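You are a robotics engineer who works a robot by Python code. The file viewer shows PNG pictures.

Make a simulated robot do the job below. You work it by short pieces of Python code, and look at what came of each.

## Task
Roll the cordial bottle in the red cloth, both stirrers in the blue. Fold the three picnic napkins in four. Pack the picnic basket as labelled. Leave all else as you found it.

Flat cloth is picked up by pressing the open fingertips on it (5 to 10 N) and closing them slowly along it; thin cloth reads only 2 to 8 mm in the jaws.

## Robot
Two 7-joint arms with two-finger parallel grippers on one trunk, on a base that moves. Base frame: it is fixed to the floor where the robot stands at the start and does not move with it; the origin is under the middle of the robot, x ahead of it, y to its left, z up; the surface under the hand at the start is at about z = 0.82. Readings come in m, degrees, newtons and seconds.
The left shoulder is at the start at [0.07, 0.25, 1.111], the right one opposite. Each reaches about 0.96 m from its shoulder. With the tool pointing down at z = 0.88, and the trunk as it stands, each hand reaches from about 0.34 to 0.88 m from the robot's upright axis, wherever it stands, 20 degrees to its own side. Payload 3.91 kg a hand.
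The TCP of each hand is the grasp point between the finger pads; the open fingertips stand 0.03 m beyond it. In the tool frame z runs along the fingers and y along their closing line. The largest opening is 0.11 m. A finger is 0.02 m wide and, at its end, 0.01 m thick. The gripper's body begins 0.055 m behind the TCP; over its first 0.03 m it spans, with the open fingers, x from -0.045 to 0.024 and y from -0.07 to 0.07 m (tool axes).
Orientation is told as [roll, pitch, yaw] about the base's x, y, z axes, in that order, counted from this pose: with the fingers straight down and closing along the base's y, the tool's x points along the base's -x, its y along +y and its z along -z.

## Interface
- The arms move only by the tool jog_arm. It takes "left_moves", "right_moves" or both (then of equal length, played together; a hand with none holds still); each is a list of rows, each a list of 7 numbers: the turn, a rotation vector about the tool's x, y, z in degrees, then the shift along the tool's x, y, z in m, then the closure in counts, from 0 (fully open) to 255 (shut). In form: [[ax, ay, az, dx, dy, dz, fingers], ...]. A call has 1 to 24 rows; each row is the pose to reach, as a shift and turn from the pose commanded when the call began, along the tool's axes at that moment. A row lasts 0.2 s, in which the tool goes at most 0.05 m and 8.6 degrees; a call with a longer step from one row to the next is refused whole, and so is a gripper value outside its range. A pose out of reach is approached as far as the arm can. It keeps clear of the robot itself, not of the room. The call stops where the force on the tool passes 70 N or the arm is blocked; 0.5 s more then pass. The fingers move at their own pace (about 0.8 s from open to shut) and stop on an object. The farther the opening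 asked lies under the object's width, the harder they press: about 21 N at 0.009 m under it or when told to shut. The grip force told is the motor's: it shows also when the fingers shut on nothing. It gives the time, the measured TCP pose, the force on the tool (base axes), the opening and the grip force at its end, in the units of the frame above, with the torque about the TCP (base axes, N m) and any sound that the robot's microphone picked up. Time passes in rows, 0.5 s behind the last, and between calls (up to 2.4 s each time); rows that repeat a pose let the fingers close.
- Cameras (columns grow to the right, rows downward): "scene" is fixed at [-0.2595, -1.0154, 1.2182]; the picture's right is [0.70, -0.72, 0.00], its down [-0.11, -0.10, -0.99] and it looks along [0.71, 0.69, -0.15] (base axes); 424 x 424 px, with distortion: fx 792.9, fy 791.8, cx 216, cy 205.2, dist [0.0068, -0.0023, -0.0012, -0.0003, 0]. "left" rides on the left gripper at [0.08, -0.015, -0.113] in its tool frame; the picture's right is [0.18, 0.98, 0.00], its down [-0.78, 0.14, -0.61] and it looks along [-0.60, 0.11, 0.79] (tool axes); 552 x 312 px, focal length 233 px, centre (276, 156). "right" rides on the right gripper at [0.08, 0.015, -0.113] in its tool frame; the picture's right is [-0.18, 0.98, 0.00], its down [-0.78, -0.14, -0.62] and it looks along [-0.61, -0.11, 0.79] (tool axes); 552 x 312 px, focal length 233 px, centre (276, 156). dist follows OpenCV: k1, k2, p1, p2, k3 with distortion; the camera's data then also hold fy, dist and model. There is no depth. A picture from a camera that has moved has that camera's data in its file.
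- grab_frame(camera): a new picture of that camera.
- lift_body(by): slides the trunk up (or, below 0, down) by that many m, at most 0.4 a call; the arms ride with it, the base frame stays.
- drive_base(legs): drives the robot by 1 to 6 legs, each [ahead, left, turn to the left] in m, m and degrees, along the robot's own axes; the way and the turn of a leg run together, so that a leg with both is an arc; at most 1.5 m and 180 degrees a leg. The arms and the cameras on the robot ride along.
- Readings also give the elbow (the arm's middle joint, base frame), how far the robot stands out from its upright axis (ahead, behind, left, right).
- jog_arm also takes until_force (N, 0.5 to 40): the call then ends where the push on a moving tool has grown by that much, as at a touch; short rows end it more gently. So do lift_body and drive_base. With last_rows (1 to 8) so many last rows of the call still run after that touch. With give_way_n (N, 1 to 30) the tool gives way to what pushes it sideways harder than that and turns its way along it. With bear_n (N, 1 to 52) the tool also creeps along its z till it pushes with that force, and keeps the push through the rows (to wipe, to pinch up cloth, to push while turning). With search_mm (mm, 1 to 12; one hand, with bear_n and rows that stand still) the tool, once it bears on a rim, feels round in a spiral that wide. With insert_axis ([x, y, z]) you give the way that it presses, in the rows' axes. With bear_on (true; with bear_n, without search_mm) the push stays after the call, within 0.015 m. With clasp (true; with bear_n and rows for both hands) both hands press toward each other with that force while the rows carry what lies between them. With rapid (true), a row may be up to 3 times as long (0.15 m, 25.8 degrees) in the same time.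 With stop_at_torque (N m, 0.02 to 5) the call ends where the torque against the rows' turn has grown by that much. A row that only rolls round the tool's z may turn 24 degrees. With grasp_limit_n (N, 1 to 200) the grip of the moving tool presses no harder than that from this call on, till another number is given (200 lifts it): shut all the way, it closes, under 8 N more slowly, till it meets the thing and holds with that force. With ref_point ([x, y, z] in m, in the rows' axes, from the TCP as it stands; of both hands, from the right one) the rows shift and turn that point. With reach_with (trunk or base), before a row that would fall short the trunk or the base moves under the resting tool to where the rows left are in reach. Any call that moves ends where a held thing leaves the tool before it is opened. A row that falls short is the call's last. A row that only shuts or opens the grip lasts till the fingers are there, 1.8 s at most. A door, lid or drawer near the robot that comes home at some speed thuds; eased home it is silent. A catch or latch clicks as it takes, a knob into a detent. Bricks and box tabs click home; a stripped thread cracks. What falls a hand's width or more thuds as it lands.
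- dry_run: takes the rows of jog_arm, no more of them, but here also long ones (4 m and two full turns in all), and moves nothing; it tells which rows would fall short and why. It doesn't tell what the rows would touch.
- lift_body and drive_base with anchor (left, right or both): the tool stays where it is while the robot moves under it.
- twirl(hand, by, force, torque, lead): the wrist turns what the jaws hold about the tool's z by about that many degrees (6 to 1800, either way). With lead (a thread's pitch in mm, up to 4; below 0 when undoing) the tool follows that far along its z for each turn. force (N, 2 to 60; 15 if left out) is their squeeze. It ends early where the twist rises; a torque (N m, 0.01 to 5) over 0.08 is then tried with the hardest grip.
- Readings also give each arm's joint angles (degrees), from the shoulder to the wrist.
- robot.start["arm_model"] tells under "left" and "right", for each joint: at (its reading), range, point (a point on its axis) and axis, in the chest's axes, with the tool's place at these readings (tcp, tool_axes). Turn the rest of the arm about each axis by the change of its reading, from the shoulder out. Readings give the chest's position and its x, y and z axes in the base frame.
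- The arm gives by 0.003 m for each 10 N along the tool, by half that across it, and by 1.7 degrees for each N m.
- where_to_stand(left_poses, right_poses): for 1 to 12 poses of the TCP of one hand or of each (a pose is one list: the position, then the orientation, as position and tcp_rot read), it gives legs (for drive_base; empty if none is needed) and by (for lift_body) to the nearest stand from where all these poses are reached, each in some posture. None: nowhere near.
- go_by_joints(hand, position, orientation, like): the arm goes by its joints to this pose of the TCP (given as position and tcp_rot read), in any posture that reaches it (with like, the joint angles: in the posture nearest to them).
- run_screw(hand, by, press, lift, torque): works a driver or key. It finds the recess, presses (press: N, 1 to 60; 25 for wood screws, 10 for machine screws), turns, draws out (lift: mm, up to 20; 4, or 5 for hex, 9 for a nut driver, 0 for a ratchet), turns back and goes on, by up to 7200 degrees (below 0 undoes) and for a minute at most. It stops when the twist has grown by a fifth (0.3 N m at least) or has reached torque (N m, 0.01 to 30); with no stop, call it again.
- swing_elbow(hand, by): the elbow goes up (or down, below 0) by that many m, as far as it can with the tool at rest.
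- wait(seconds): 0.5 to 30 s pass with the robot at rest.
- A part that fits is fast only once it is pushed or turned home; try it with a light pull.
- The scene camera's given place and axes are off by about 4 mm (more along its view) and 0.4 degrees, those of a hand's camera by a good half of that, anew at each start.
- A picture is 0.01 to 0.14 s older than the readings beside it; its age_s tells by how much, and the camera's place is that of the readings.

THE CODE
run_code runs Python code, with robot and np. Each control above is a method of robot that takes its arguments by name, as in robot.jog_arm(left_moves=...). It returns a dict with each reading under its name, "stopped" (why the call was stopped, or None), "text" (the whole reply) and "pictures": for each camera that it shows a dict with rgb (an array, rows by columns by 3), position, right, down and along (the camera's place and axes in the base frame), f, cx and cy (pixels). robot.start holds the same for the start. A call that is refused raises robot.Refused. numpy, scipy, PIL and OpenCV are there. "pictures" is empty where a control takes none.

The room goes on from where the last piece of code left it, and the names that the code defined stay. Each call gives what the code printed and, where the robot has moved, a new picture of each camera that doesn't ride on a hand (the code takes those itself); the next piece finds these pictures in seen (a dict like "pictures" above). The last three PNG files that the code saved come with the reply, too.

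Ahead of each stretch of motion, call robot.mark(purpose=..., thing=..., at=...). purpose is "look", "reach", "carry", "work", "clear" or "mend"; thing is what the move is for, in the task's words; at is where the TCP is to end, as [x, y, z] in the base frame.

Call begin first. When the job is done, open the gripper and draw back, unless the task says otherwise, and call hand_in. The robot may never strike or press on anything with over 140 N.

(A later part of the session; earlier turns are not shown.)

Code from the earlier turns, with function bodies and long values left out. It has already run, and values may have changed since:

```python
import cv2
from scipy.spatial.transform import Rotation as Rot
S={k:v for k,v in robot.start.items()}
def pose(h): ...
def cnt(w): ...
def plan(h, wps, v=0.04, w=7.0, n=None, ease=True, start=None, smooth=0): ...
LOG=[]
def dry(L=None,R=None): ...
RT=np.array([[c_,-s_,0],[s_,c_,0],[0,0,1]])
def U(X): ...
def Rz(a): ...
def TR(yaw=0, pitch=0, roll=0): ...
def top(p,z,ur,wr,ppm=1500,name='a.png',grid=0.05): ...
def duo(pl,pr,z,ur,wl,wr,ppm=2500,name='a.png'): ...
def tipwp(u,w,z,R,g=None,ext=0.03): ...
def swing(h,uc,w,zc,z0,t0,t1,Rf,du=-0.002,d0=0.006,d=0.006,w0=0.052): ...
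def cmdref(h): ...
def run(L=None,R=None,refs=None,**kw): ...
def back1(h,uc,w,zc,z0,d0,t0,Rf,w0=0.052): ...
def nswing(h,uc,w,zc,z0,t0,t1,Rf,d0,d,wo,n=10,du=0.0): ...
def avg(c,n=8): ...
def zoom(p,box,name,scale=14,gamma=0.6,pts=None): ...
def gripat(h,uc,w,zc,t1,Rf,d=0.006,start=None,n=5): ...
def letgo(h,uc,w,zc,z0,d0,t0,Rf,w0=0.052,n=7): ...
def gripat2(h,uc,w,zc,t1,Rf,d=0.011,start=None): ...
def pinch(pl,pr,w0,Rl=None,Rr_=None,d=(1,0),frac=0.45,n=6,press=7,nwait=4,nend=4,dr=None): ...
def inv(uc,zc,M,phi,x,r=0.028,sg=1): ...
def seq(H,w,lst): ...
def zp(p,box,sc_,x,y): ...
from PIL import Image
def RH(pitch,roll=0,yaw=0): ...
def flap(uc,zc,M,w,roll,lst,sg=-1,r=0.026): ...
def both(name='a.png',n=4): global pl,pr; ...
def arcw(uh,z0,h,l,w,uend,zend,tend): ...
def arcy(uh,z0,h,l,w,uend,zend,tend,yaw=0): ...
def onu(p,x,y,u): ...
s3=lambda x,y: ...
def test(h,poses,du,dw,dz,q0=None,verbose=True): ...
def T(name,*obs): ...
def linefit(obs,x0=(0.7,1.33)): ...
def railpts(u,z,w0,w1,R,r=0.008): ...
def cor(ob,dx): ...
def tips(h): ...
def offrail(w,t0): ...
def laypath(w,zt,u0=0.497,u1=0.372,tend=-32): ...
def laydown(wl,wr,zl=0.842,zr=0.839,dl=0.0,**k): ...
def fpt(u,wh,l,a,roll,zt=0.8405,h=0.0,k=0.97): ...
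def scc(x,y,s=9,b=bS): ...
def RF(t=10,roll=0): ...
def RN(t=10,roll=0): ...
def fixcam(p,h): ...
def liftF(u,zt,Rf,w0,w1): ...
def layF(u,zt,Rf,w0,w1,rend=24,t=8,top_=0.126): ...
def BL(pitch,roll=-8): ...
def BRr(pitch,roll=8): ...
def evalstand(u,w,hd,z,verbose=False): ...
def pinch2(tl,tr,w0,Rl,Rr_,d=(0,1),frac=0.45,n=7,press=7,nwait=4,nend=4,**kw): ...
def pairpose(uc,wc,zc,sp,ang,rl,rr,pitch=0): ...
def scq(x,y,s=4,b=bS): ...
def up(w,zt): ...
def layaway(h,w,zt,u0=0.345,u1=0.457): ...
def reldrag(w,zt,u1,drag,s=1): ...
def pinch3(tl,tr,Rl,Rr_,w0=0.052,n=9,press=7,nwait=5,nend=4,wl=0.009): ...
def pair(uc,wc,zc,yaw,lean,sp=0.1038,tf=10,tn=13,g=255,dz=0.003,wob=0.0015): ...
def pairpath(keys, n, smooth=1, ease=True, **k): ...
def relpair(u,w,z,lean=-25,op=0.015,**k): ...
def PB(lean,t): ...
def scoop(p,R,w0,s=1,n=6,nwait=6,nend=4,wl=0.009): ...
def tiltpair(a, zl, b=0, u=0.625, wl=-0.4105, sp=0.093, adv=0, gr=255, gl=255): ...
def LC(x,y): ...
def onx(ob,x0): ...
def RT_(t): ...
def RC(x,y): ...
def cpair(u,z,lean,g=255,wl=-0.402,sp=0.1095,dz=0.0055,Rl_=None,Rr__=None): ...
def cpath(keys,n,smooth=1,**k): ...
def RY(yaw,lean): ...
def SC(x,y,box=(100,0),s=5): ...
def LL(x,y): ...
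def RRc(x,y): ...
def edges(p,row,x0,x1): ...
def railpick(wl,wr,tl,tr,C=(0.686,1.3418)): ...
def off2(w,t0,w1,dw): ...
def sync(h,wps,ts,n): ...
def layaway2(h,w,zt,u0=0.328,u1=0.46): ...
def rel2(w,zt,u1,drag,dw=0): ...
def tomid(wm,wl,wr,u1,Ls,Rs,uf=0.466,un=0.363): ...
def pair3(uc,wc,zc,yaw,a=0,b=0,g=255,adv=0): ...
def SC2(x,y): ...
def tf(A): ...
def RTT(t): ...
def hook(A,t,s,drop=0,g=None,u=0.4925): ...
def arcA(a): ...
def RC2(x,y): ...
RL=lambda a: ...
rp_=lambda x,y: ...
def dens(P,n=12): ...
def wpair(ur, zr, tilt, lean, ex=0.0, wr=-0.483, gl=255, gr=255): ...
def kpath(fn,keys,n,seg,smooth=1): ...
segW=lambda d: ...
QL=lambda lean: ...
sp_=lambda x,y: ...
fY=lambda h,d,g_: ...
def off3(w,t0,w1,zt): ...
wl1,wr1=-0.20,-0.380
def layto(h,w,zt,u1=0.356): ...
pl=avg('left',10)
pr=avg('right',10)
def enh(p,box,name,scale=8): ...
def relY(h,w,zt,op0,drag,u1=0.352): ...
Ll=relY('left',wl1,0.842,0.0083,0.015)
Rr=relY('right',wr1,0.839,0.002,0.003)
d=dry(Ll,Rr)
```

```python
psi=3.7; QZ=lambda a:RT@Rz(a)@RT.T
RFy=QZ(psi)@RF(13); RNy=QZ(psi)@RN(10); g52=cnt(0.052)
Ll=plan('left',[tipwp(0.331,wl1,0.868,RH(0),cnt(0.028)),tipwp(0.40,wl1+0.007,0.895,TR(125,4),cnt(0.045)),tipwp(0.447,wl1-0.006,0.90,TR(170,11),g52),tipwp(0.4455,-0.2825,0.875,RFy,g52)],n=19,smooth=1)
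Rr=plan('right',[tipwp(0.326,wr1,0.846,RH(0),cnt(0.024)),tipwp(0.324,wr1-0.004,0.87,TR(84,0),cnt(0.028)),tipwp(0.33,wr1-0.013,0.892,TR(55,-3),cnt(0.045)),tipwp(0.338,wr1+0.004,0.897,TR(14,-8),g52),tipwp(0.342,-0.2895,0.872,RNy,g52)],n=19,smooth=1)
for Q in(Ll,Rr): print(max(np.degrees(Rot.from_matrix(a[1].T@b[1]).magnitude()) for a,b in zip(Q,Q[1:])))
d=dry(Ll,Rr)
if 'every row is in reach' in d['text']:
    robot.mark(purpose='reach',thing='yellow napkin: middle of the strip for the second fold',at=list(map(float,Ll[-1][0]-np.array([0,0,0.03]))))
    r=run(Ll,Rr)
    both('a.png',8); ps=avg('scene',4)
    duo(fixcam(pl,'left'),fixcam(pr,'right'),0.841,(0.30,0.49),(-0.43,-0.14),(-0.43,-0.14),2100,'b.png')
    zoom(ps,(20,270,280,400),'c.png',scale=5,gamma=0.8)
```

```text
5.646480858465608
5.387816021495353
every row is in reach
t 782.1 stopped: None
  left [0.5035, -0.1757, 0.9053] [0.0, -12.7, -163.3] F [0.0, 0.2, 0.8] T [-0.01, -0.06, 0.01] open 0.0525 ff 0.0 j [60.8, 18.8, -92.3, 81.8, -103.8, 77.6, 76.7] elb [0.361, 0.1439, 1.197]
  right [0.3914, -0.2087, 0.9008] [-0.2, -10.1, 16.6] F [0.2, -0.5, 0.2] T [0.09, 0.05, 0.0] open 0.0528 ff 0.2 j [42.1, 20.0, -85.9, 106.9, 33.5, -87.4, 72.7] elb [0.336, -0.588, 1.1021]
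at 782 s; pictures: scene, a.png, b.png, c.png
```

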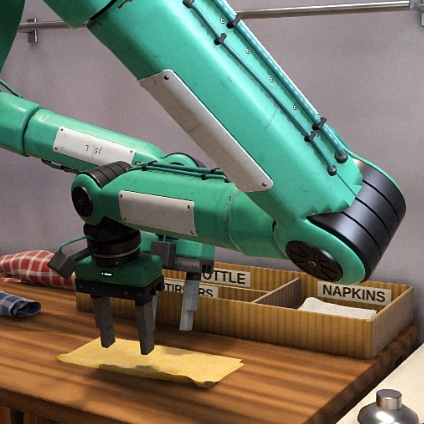

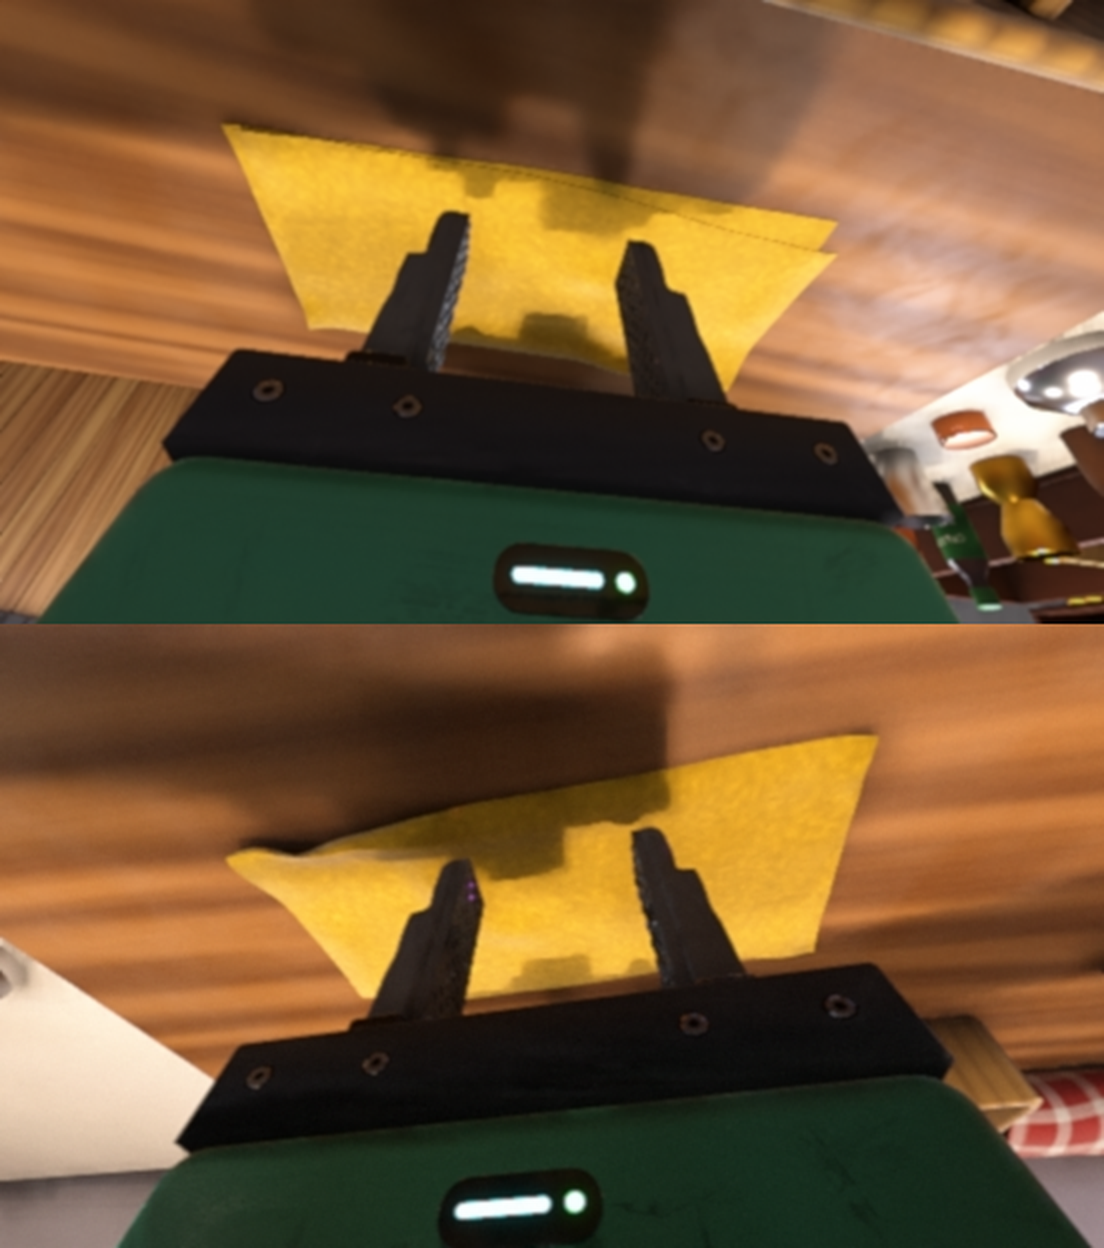

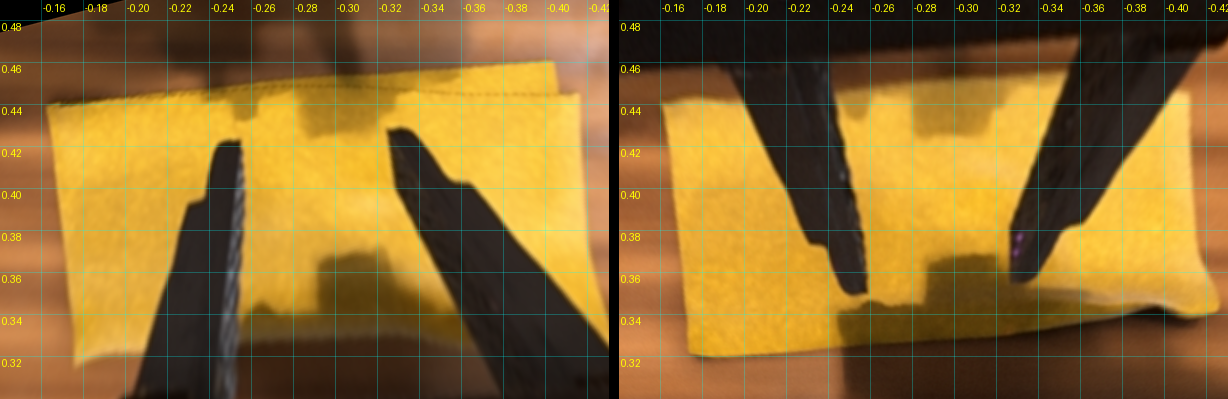

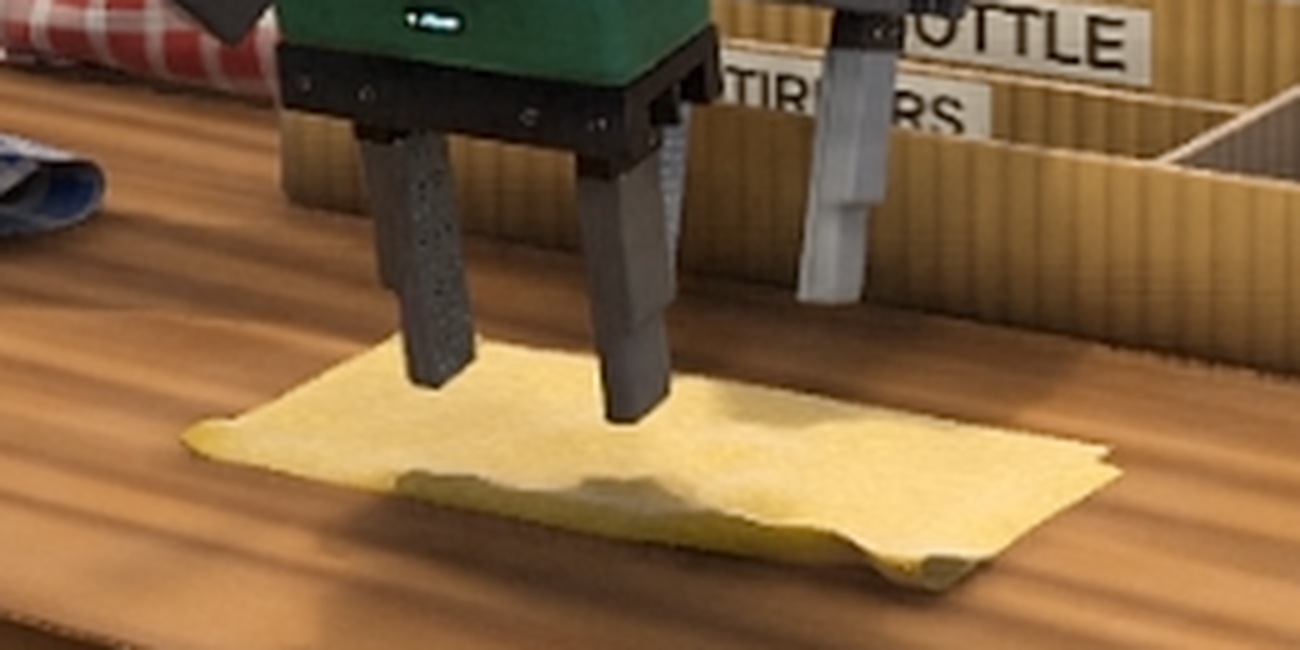

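```python
pl=avg('left',12)
top(fixcam(pl,'left'),0.8425,(0.42,0.47),(-0.35,-0.22),8000,'a.png',0.01)
print(tips('left'),tips('right'))
# where does the lowest (outer) fingertip edge project, as a check of the camera
p,R_=pose('left'); plf=fixcam(pl,'left')
pts=[p+0.03*R_[:,2]+s_*(S['left_opening']/2+t_)*R_[:,1]+0.01*R_[:,0] for s_ in(-1,1) for t_ in(0,0.01)]
zoom(plf,(200,80,350,140),'b.png',scale=8,gamma=0.6,pts=pts)
```

```text
[ 0.446  -0.2826  0.876 ] [ 0.3412 -0.2894  0.8713]
at 782 s; pictures: a.png, b.png
```

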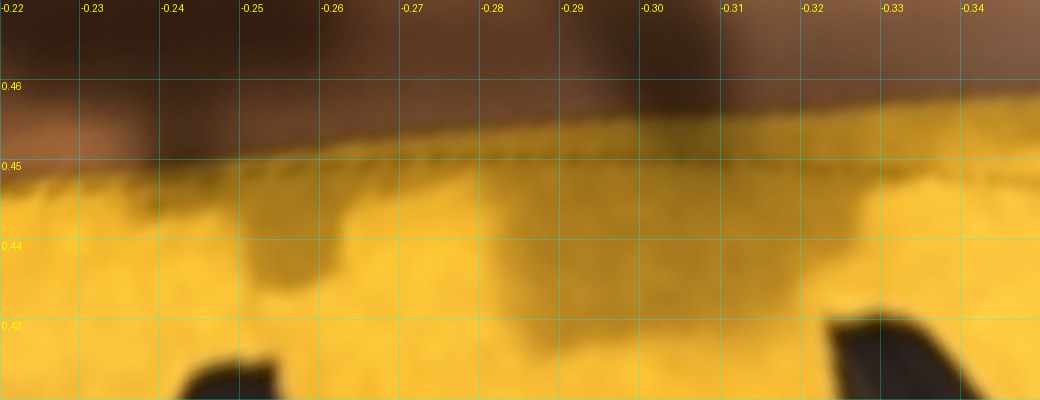

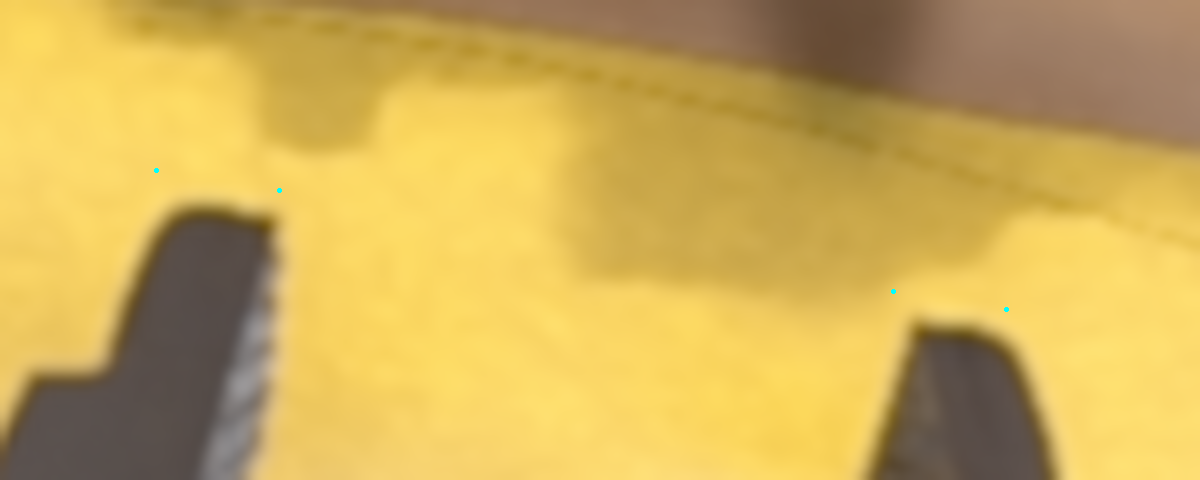

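```python
psi=5.0; RFy=QZ(psi)@RF(13); RNy=QZ(psi)@RN(10)
TL=(0.4443,-0.283,0.8448); TRr=(0.3390,-0.292,0.8425)
robot.mark(purpose='work',thing='yellow napkin: pinch up the second fold',at=list(map(float,tipwp(*TL,RFy)[0])))
r=run(plan('left',[tipwp(TL[0],TL[1],TL[2]+0.001,RFy,g52)],n=5),plan('right',[tipwp(TRr[0],TRr[1],TRr[2]+0.001,RNy,g52)],n=5),quiet=True)
print(r['stopped'],S['left_contact_force'],S['right_contact_force'])
r=pinch3(TL,TRr,RFy,RNy)
print(tips('left'),tips('right'))
both('a.png',6); ps=avg('scene',4)
zoom(pl,(215,75,335,165),'b.png',scale=9,gamma=0.6)
zoom(ps,(40,290,260,400),'c.png',scale=5,gamma=0.8)
```

```text
None [-0.4, 0.2, 0.3] [0.0, -0.5, 0.3]
t 794.7 stopped: None
  left [0.5013, -0.1775, 0.8741] [-0.2, -12.7, -162.4] F [-0.5, 1.2, 7.6] T [0.07, -0.05, 0.02] open 0.0092 ff 21.3 j [58.5, 17.4, -93.1, 77.9, -105.1, 75.4, 75.6] elb [0.357, 0.1341, 1.1821]
  right [0.3909, -0.2109, 0.8702] [0.1, -10.2, 17.8] F [0.3, 0.2, 5.8] T [0.07, 0.05, -0.01] open 0.0033 ff 6.4 j [40.1, 20.1, -86.7, 103.3, 31.5, -83.3, 70.2] elb [0.325, -0.5888, 1.0932]
[ 0.4434 -0.2838  0.8448] [ 0.3403 -0.2912  0.8407]
at 795 s; pictures: scene, a.png, b.png, c.png
```

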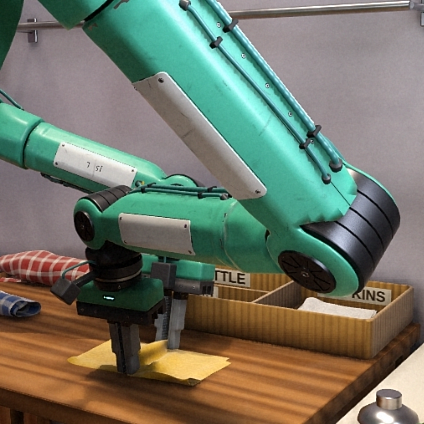

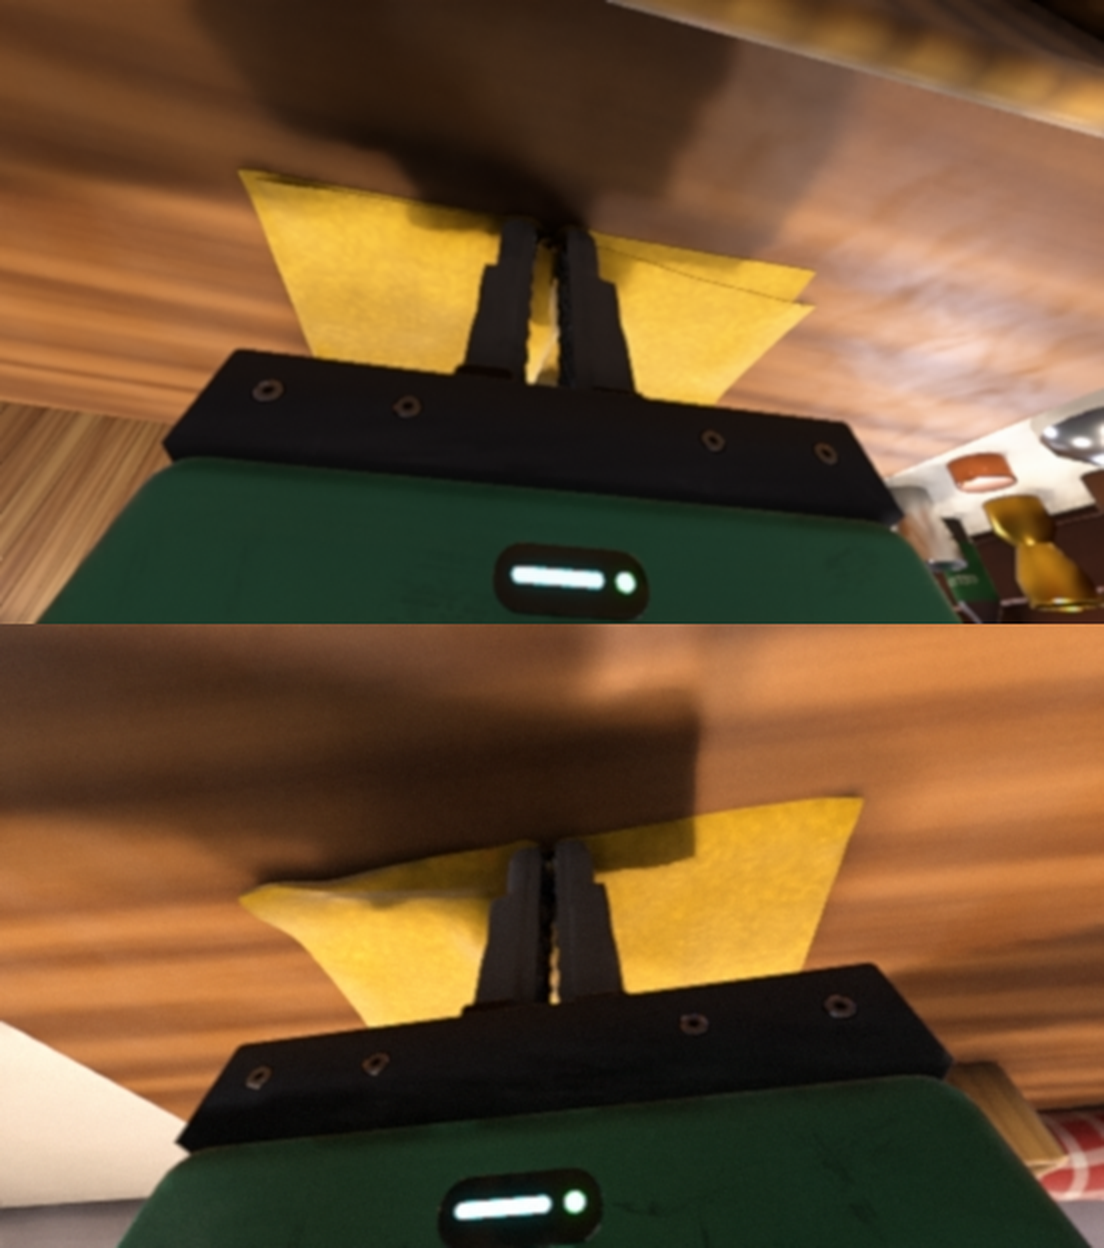

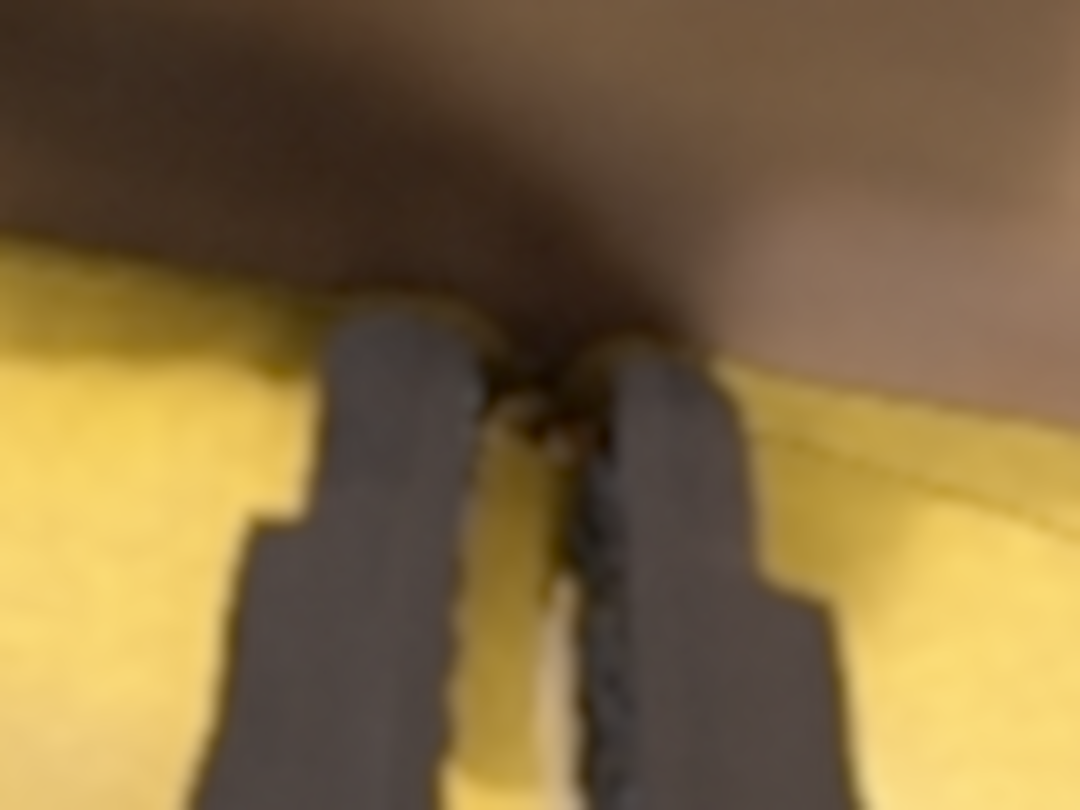

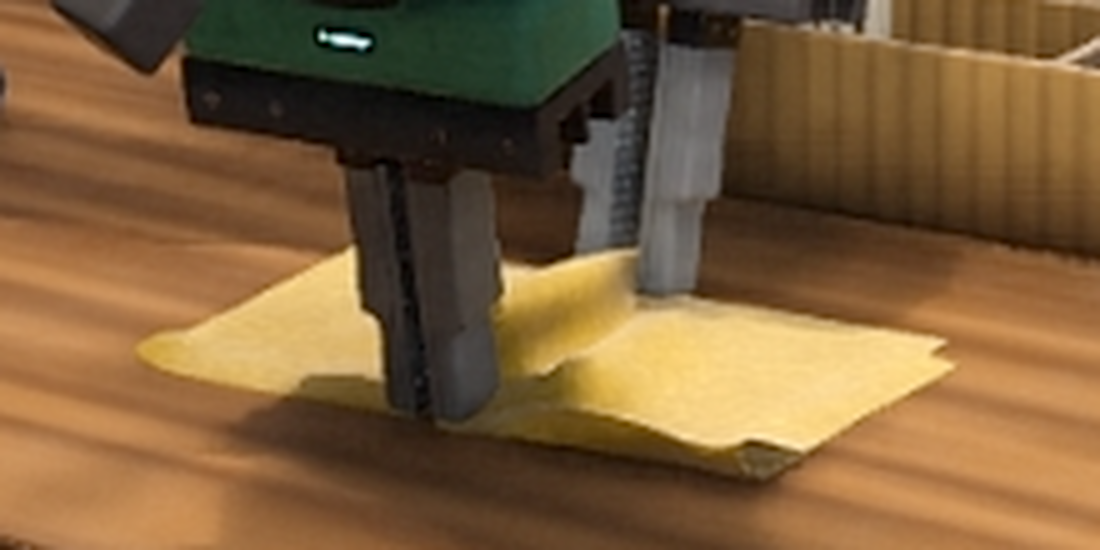

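```python
import re
print(LOG[-1][:900])
out=[]
for t in LOG:
    c=re.search(r'clock[^0-9]*([0-9.]+)',t); o=re.findall(r'opening[^0-9]*([0-9.]+)',t); f=re.findall(r'finger_force[^0-9]*([0-9.]+)',t); p=re.findall(r'position[^\[]*\[([^\]]+)\]',t)
    if c and len(o)>=2 and float(c.group(1))>480 and (0.005<float(o[0])<0.012 or 0.005<float(o[1])<0.012): out.append((c.group(1),o[:2],f[:2],[x.split(',')[-1] for x in p[:2]]))
for x in out: print(x)
duo(fixcam(pl,'left'),fixcam(pr,'right'),0.842,(0.30,0.49),(-0.43,-0.14),(-0.43,-0.14),2100,'b.png')
pl=avg('left',20); zoom(pl,(255,105,295,150),'a.png',scale=24,gamma=0.45)
```

```text
clock: 794.7
left_position: [0.5013, -0.1775, 0.8741]
left_tcp_rot: [-0.2, -12.7, -162.4]
left_contact_force: [-0.5, 1.2, 7.6]
left_mean force: [-0.27, 1.05, 7.16]
left_torque: [0.07, -0.05, 0.02]
left_opening: 0.0092
left_finger_force: 21.3
left_joint angles: [58.5, 17.4, -93.1, 77.9, -105.1, 75.4, 75.6]
left_elbow: [0.357, 0.1341, 1.1821]
right_position: [0.3909, -0.2109, 0.8702]
right_tcp_rot: [0.1, -10.2, 17.8]
right_contact_force: [0.3, 0.2, 5.8]
right_mean force: [0.39, -1.2, 7.02]
right_torque: [0.07, 0.05, -0.01]
right_opening: 0.0033
right_finger_force: 6.4
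right_joint angles: [40.1, 20.1, -86.7, 103.3, 31.5, -83.3, 70.2]
right_elbow: [0.325, -0.5888, 1.0932]
left joints allow a turn about the tool's z of: [240.0, -100.0]
right joints allow a turn about the tool's z of: [150.0, -290.0]
trunk travel left (down, up): [-0.82, 0.12]
robot x, y, heading: [-0.016, -0.2432, 4.0]
stands
('490.2', ['0.0294', '0.0079'], ['0.1', '10.5'], [' 1.0196', ' 0.8703'])
('571.6', ['0.003', '0.0083'], ['13.1', '20.8'], [' 0.8741', ' 0.8701'])
('574.5', ['0.003', '0.0079'], ['13.4', '20.3'], [' 1.0138', ' 1.0097'])
('597.6', ['0.0033', '0.0089'], ['6.7', '20.9'], [' 0.8788', ' 0.8737'])
('600.4', ['0.003', '0.0089'], ['5.8', '20.8'], [' 1.0416', ' 1.0377'])
('602.8', ['0.003', '0.0089'], ['5.6', '20.7'], [' 1.1072', ' 1.0553'])
('604.7', ['0.003', '0.0089'], ['6.0', '20.7'], [' 1.1179', ' 1.045'])
('617.3', ['0.003', '0.0112'], ['5.3', '0.1'], [' 1.1179', ' 1.0365'])
('675.4', ['0.0092', '0.0092'], ['20.4', '21.2'], [' 0.8739', ' 0.8702'])
('678.2', ['0.0089', '0.0092'], ['20.0', '20.8'], [' 1.0137', ' 1.0097'])
('683.7', ['0.0086', '0.0086'], ['20.1', '20.5'], [' 1.1181', ' 1.0493'])
('685.7', ['0.0086', '0.0594'], ['20.2', '0.0'], [' 1.1181', ' 1.0358'])
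('687.4', ['0.0086', '0.0653'], ['19.4', '0.1'], [' 1.114', ' 1.0162'])
('690.0', ['0.0086', '0.0399'], ['19.9', '0.0'], [' 1.1193', ' 1.0309'])
('692.5', ['0.0086', '0.0327'], ['20.0', '0.0'], [' 1.119', ' 1.0149'])
('693.8', ['0.0086', '0.0327'], ['19.7', '0.2'], [' 1.1187', ' 1.0068'])
('695.5', ['0.0086', '0.0327'], ['20.0', '0.1'], [' 1.1188', ' 1.0163'])
('697.7', ['0.0086', '0.0327'], ['20.2', '0.0'], [' 1.1187', ' 1.0076'])
('699.3', ['0.0086', '0.0327'], ['19.9', '0.1'], [' 1.1186', ' 1.001'])
('701.2', ['0.0086', '0.0356'], ['19.9', '0.1'], [' 1.1187', ' 1.0034'])
('704.9', ['0.0086', '0.0356'], ['20.0', '0.1'], [' 1.1187', ' 1.0765'])
('706.7', ['0.0086', '0.0023'], ['20.4', '6.8'], [' 1.1188', ' 1.0825'])
('710.3', ['0.0086', '0.0343'], ['19.4', '0.1'], [' 1.1189', ' 0.9987'])
('711.7', ['0.0086', '0.0343'], ['19.4', '0.1'], [' 1.1187', ' 0.9965'])
('715.0', ['0.0086', '0.0343'], ['19.9', '0.1'], [' 1.1187', ' 1.0773'])
('717.9', ['0.0086', '0.0343'], ['19.7', '0.0'], [' 1.1187', ' 1.0009'])
('720.9', ['0.0086', '0.0023'], ['20.0', '3.0'], [' 1.1186', ' 1.0205'])
('723.1', ['0.0086', '0.0337'], ['19.9', '0.0'], [' 1.1187', ' 1.0385'])
('726.7', ['0.0086', '0.0023'], ['20.0', '7.6'], [' 1.1186', ' 1.0819'])
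('728.4', ['0.0086', '0.0023'], ['20.1', '7.6'], [' 1.1048', ' 1.0731'])
('736.5', ['0.0086', '0.0023'], ['20.0', '8.4'], [' 0.9079', ' 0.8922'])
('739.4', ['0.0086', '0.0165'], ['19.6', '0.0'], [' 0.899', ' 0.9528'])
('763.1', ['0.0099', '0.002'], ['6.8', '5.5'], [' 1.3821', ' 1.3905'])
('769.5', ['0.0083', '0.002'], ['17.9', '5.1'], [' 1.0579', ' 1.0552'])
('775.0', ['0.0083', '0.002'], ['17.8', '5.6'], [' 0.8796', ' 0.8772'])
('794.7', ['0.0092', '0.0033'], ['21.3', '6.4'], [' 0.8741', ' 0.8702'])
at 795 s; pictures: b.png, a.png
```

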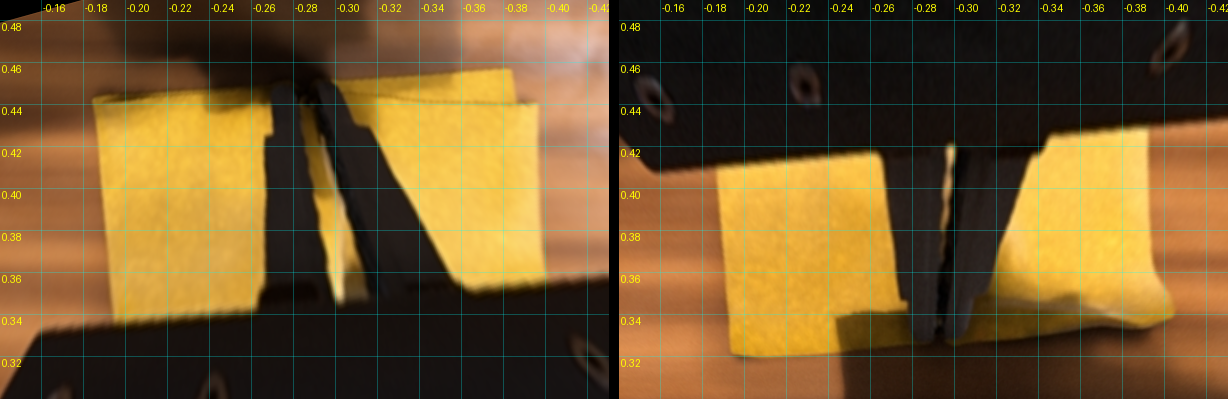

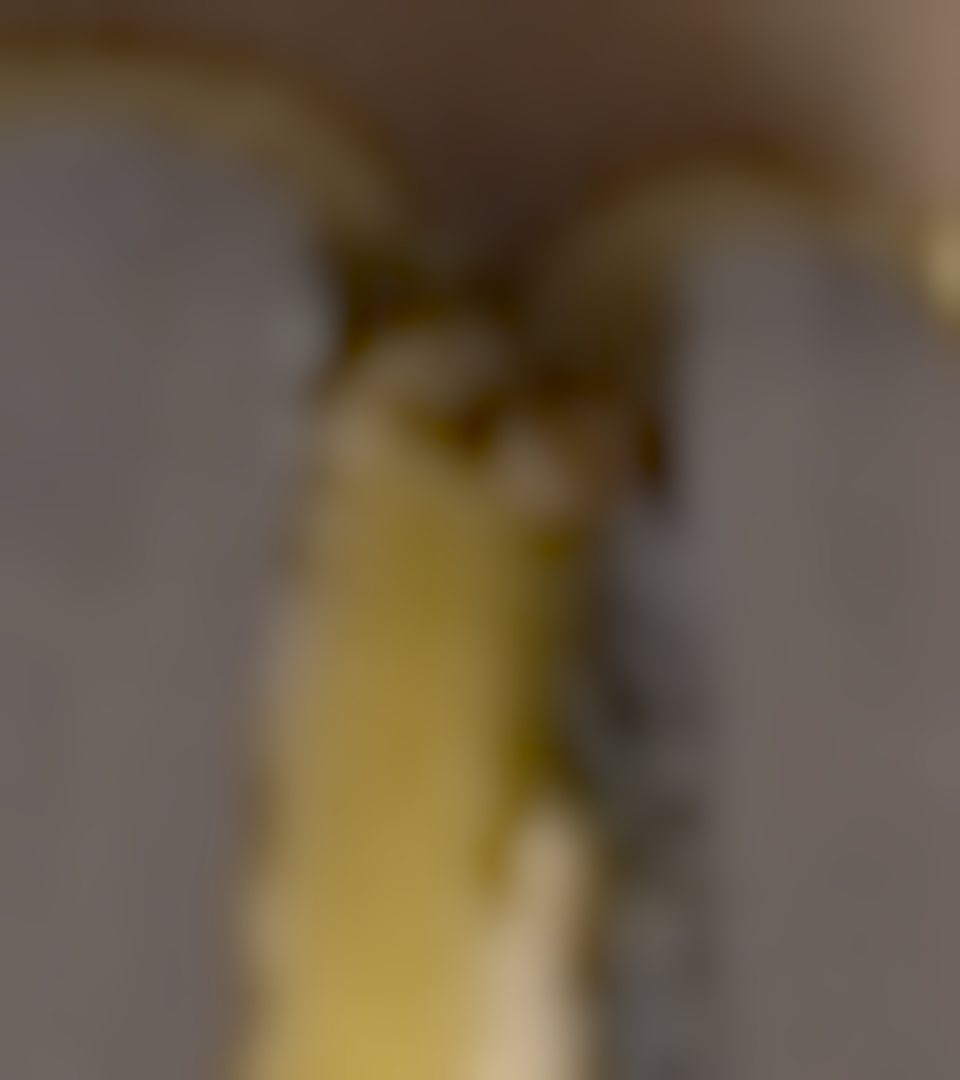

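```python
yv=U(RFy[:,1]); sgn=-np.sign(yv[1])   # unit step to the right along the closing line
c0=np.array([0.4438,-0.2834,0.8448]); c1=c0+sgn*yv*0.0047
Ll=[tipwp(c0[0],c0[1],0.8475,RFy,255),tipwp(c0[0],c0[1],0.8485,RFy,255),tipwp(*(0.4*c0+0.6*c1)[:2],0.8485,RFy,cnt(0.0185)),tipwp(c1[0],c1[1],0.848,RFy,cnt(0.0185)),tipwp(c1[0],c1[1],0.8455,RFy,cnt(0.0185))]
robot.mark(purpose='mend',thing='yellow napkin: pinch anew so that both layers are held',at=list(map(float,Ll[-1][0])))
r=run(Ll,None,quiet=True); print(S['left_opening'],S['left_contact_force'],tips('left'))
pl=avg('left',10); zoom(pl,(245,100,305,150),'b.png',scale=16,gamma=0.45)
r=run([tipwp(c1[0],c1[1],0.8448,RFy,g_) for g_ in [cnt(0.0185)]*4+[cnt(0.014),cnt(0.0095)]+[255]*4],None,bear_n=7)
pl=avg('left',10); zoom(pl,(245,100,305,150),'a.png',scale=16,gamma=0.45)
print(tips('left'),tips('right'))
```

```text
0.0185 [-0.3, 0.3, 0.4] [ 0.4439 -0.2869  0.8449]
t 798.7 stopped: None
  left [0.5028, -0.182, 0.8734] [0.2, -13.0, -162.2] F [0.7, 0.1, 6.6] T [-0.1, -0.13, 0.01] open 0.0089 ff 20.6 j [58.3, 16.8, -92.8, 77.2, -104.8, 75.1, 75.6] elb [0.357, 0.1299, 1.1801]
  right [0.3909, -0.2109, 0.8702] [0.2, -10.2, 17.8] F [0.0, -0.2, 6.4] T [0.06, 0.11, 0.0] open 0.0033 ff 7.1 j [40.1, 20.2, -86.6, 103.4, 31.6, -83.2, 70.2] elb [0.3251, -0.59, 1.0931]
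[ 0.4438 -0.2888  0.8442] [ 0.3403 -0.2911  0.8407]
at 799 s; pictures: scene, b.png, a.png
```

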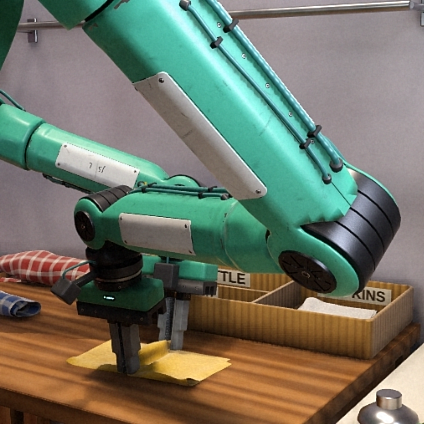

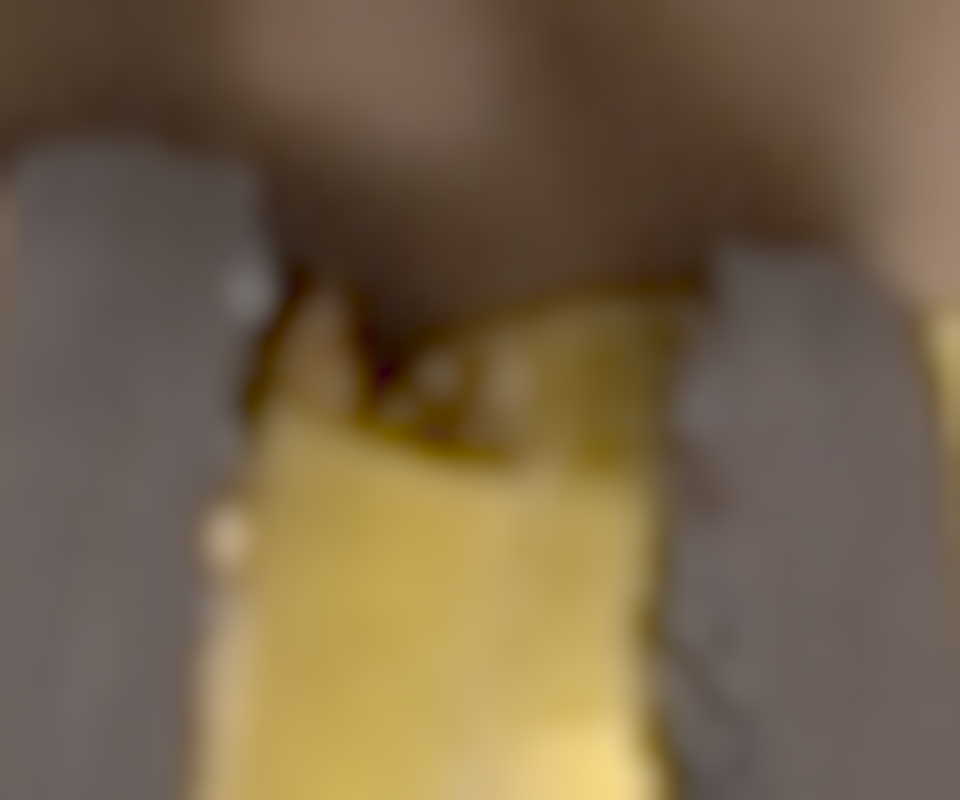

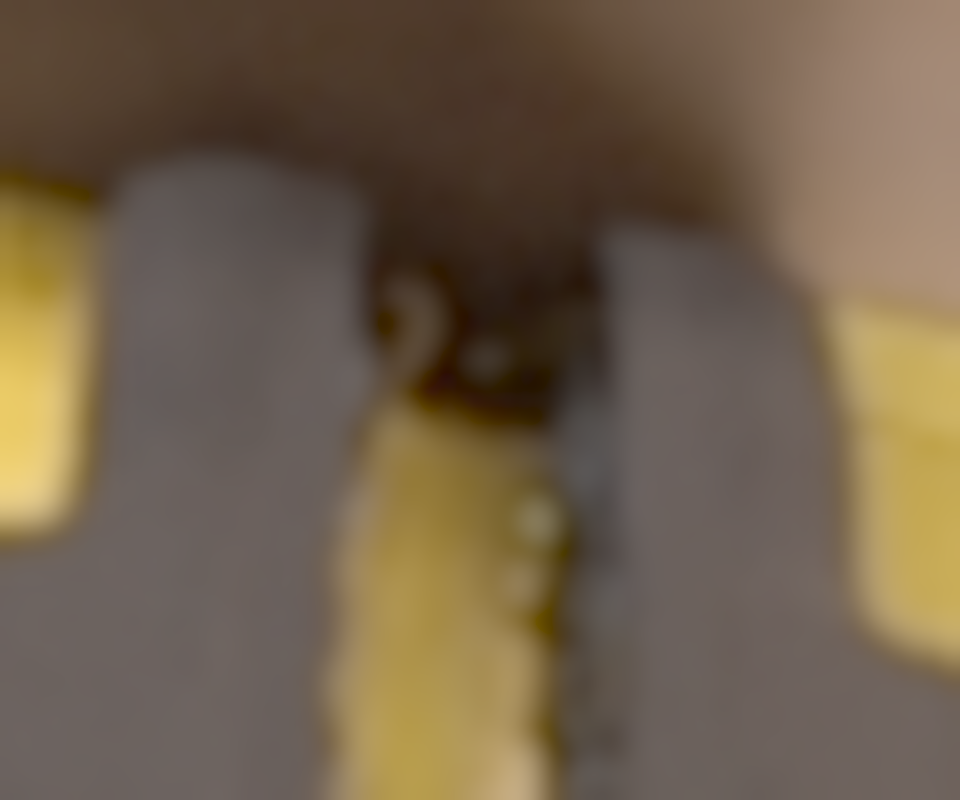

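```python
both('a.png',10); ps=avg('scene',10)
top(fixcam(pl,'left'),0.8425,(0.41,0.47),(-0.41,-0.17),5000,'b.png',0.01)
zoom(ps,(125,320,205,375),'c.png',scale=14,gamma=0.7)
```

```text
at 799 s; pictures: a.png, b.png, c.png
```

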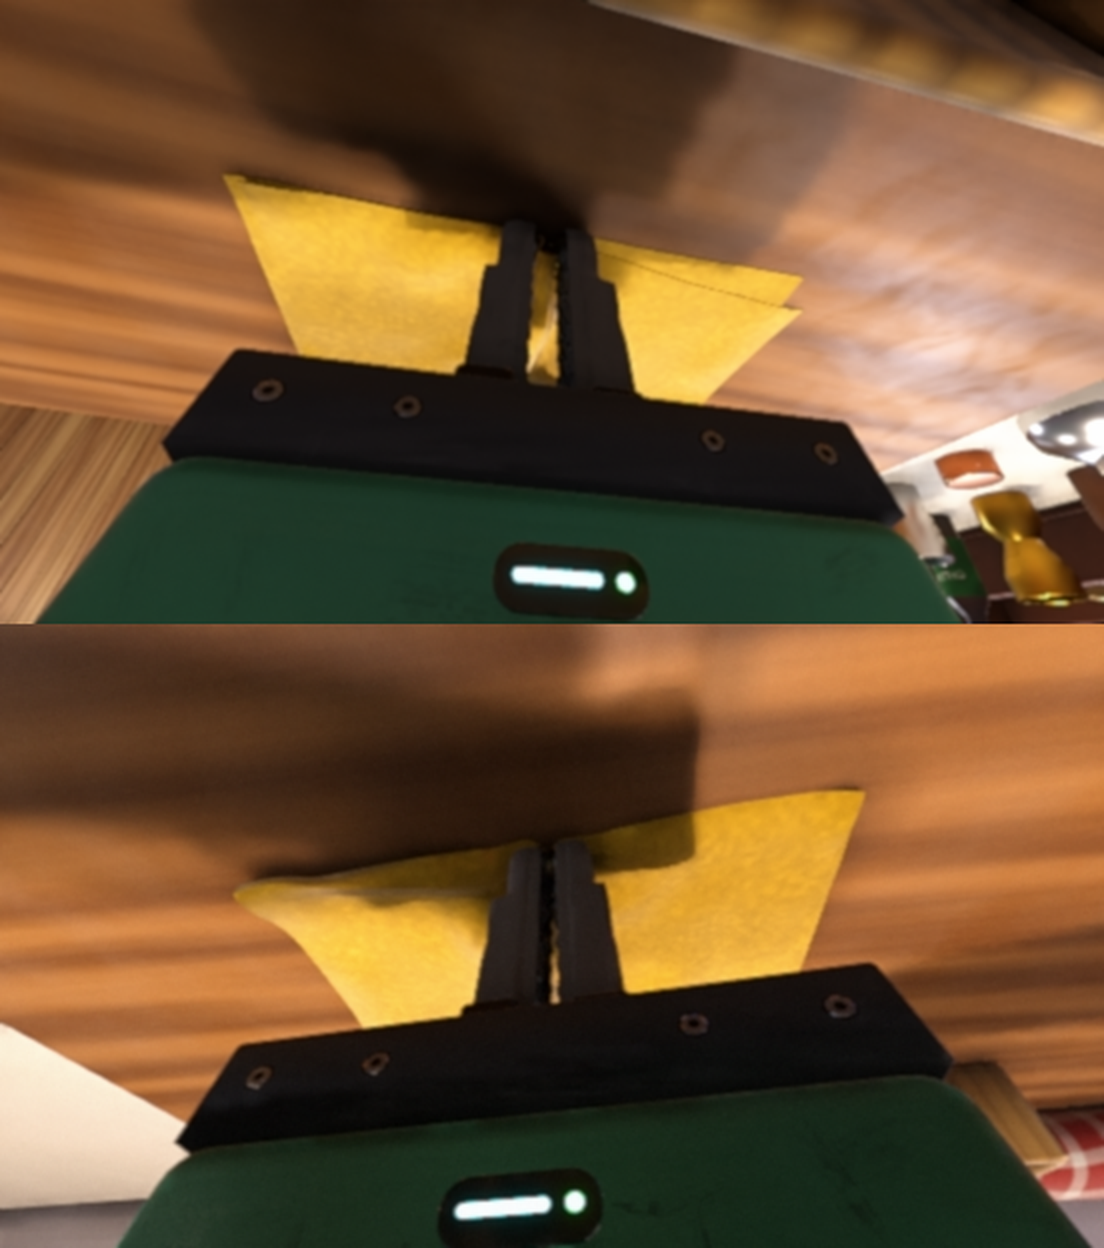

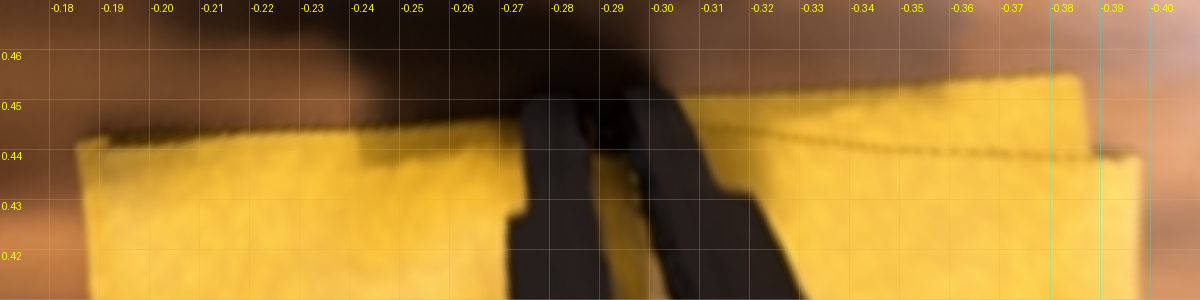

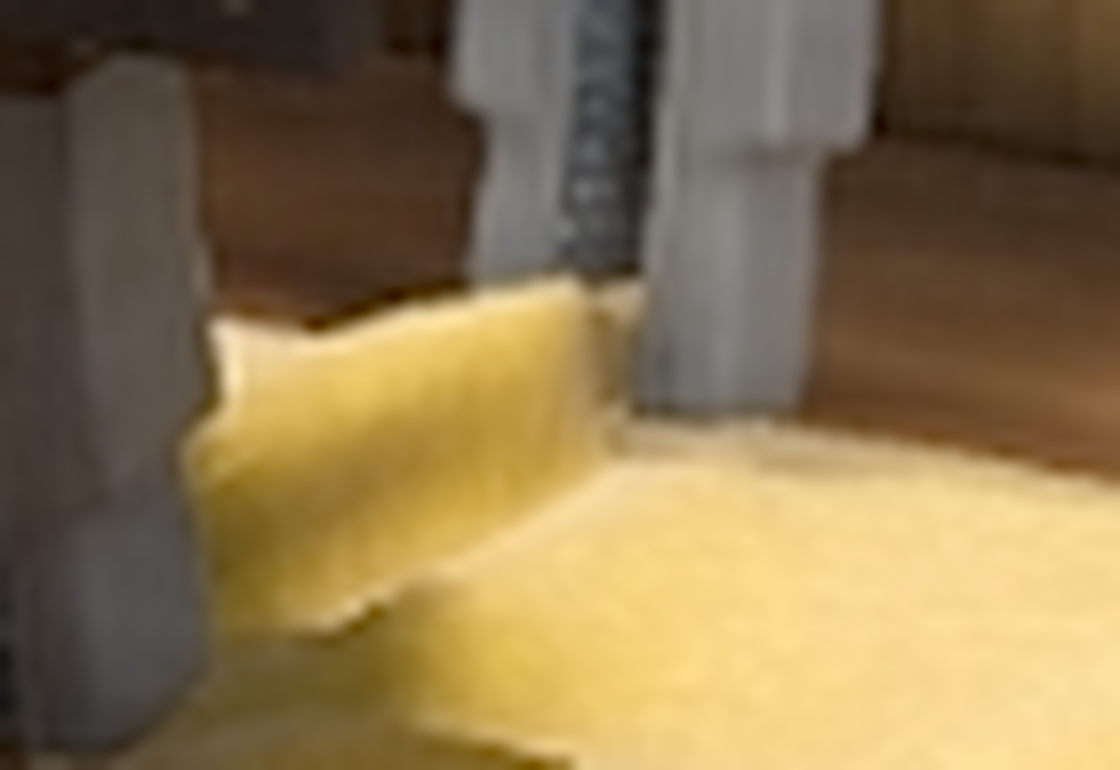

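```python
RF24=QZ(5.0)@RF(24)
Ll=plan('left',[tipwp(0.4438,-0.2888,0.849,RFy,cnt(0.016)),tipwp(0.441,-0.287,0.853,RF24,cnt(0.062))],n=6,smooth=1)
d=dry(Ll,None)
robot.mark(purpose='mend',thing='yellow napkin: pinch anew so that both layers are held',at=list(map(float,Ll[-1][0])))
r=run(Ll,None)
both('a.png',10); ps=avg('scene',10)
top(fixcam(pl,'left'),0.8425,(0.40,0.47),(-0.42,-0.16),4600,'b.png',0.01)
zoom(ps,(115,315,215,380),'c.png',scale=11,gamma=0.7)
print(tips('left'))
```

```text
every row is in reach
t 800.2 stopped: None
  left [0.5045, -0.1789, 0.8791] [0.0, -24.1, -162.1] F [-0.2, 0.0, 0.7] T [0.04, -0.1, 0.0] open 0.062 ff 0.0 j [57.6, 15.3, -89.5, 69.8, -94.4, 80.6, 67.0] elb [0.3581, 0.1201, 1.1761]
  right [0.391, -0.2109, 0.8702] [0.2, -10.1, 17.8] F [-0.4, -0.3, 6.4] T [0.03, 0.1, 0.0] open 0.0033 ff 7.1 j [40.1, 20.2, -86.6, 103.4, 31.6, -83.3, 70.2] elb [0.3251, -0.59, 1.0931]
[ 0.4406 -0.2865  0.8517]
at 800 s; pictures: scene, a.png, b.png, c.png
```

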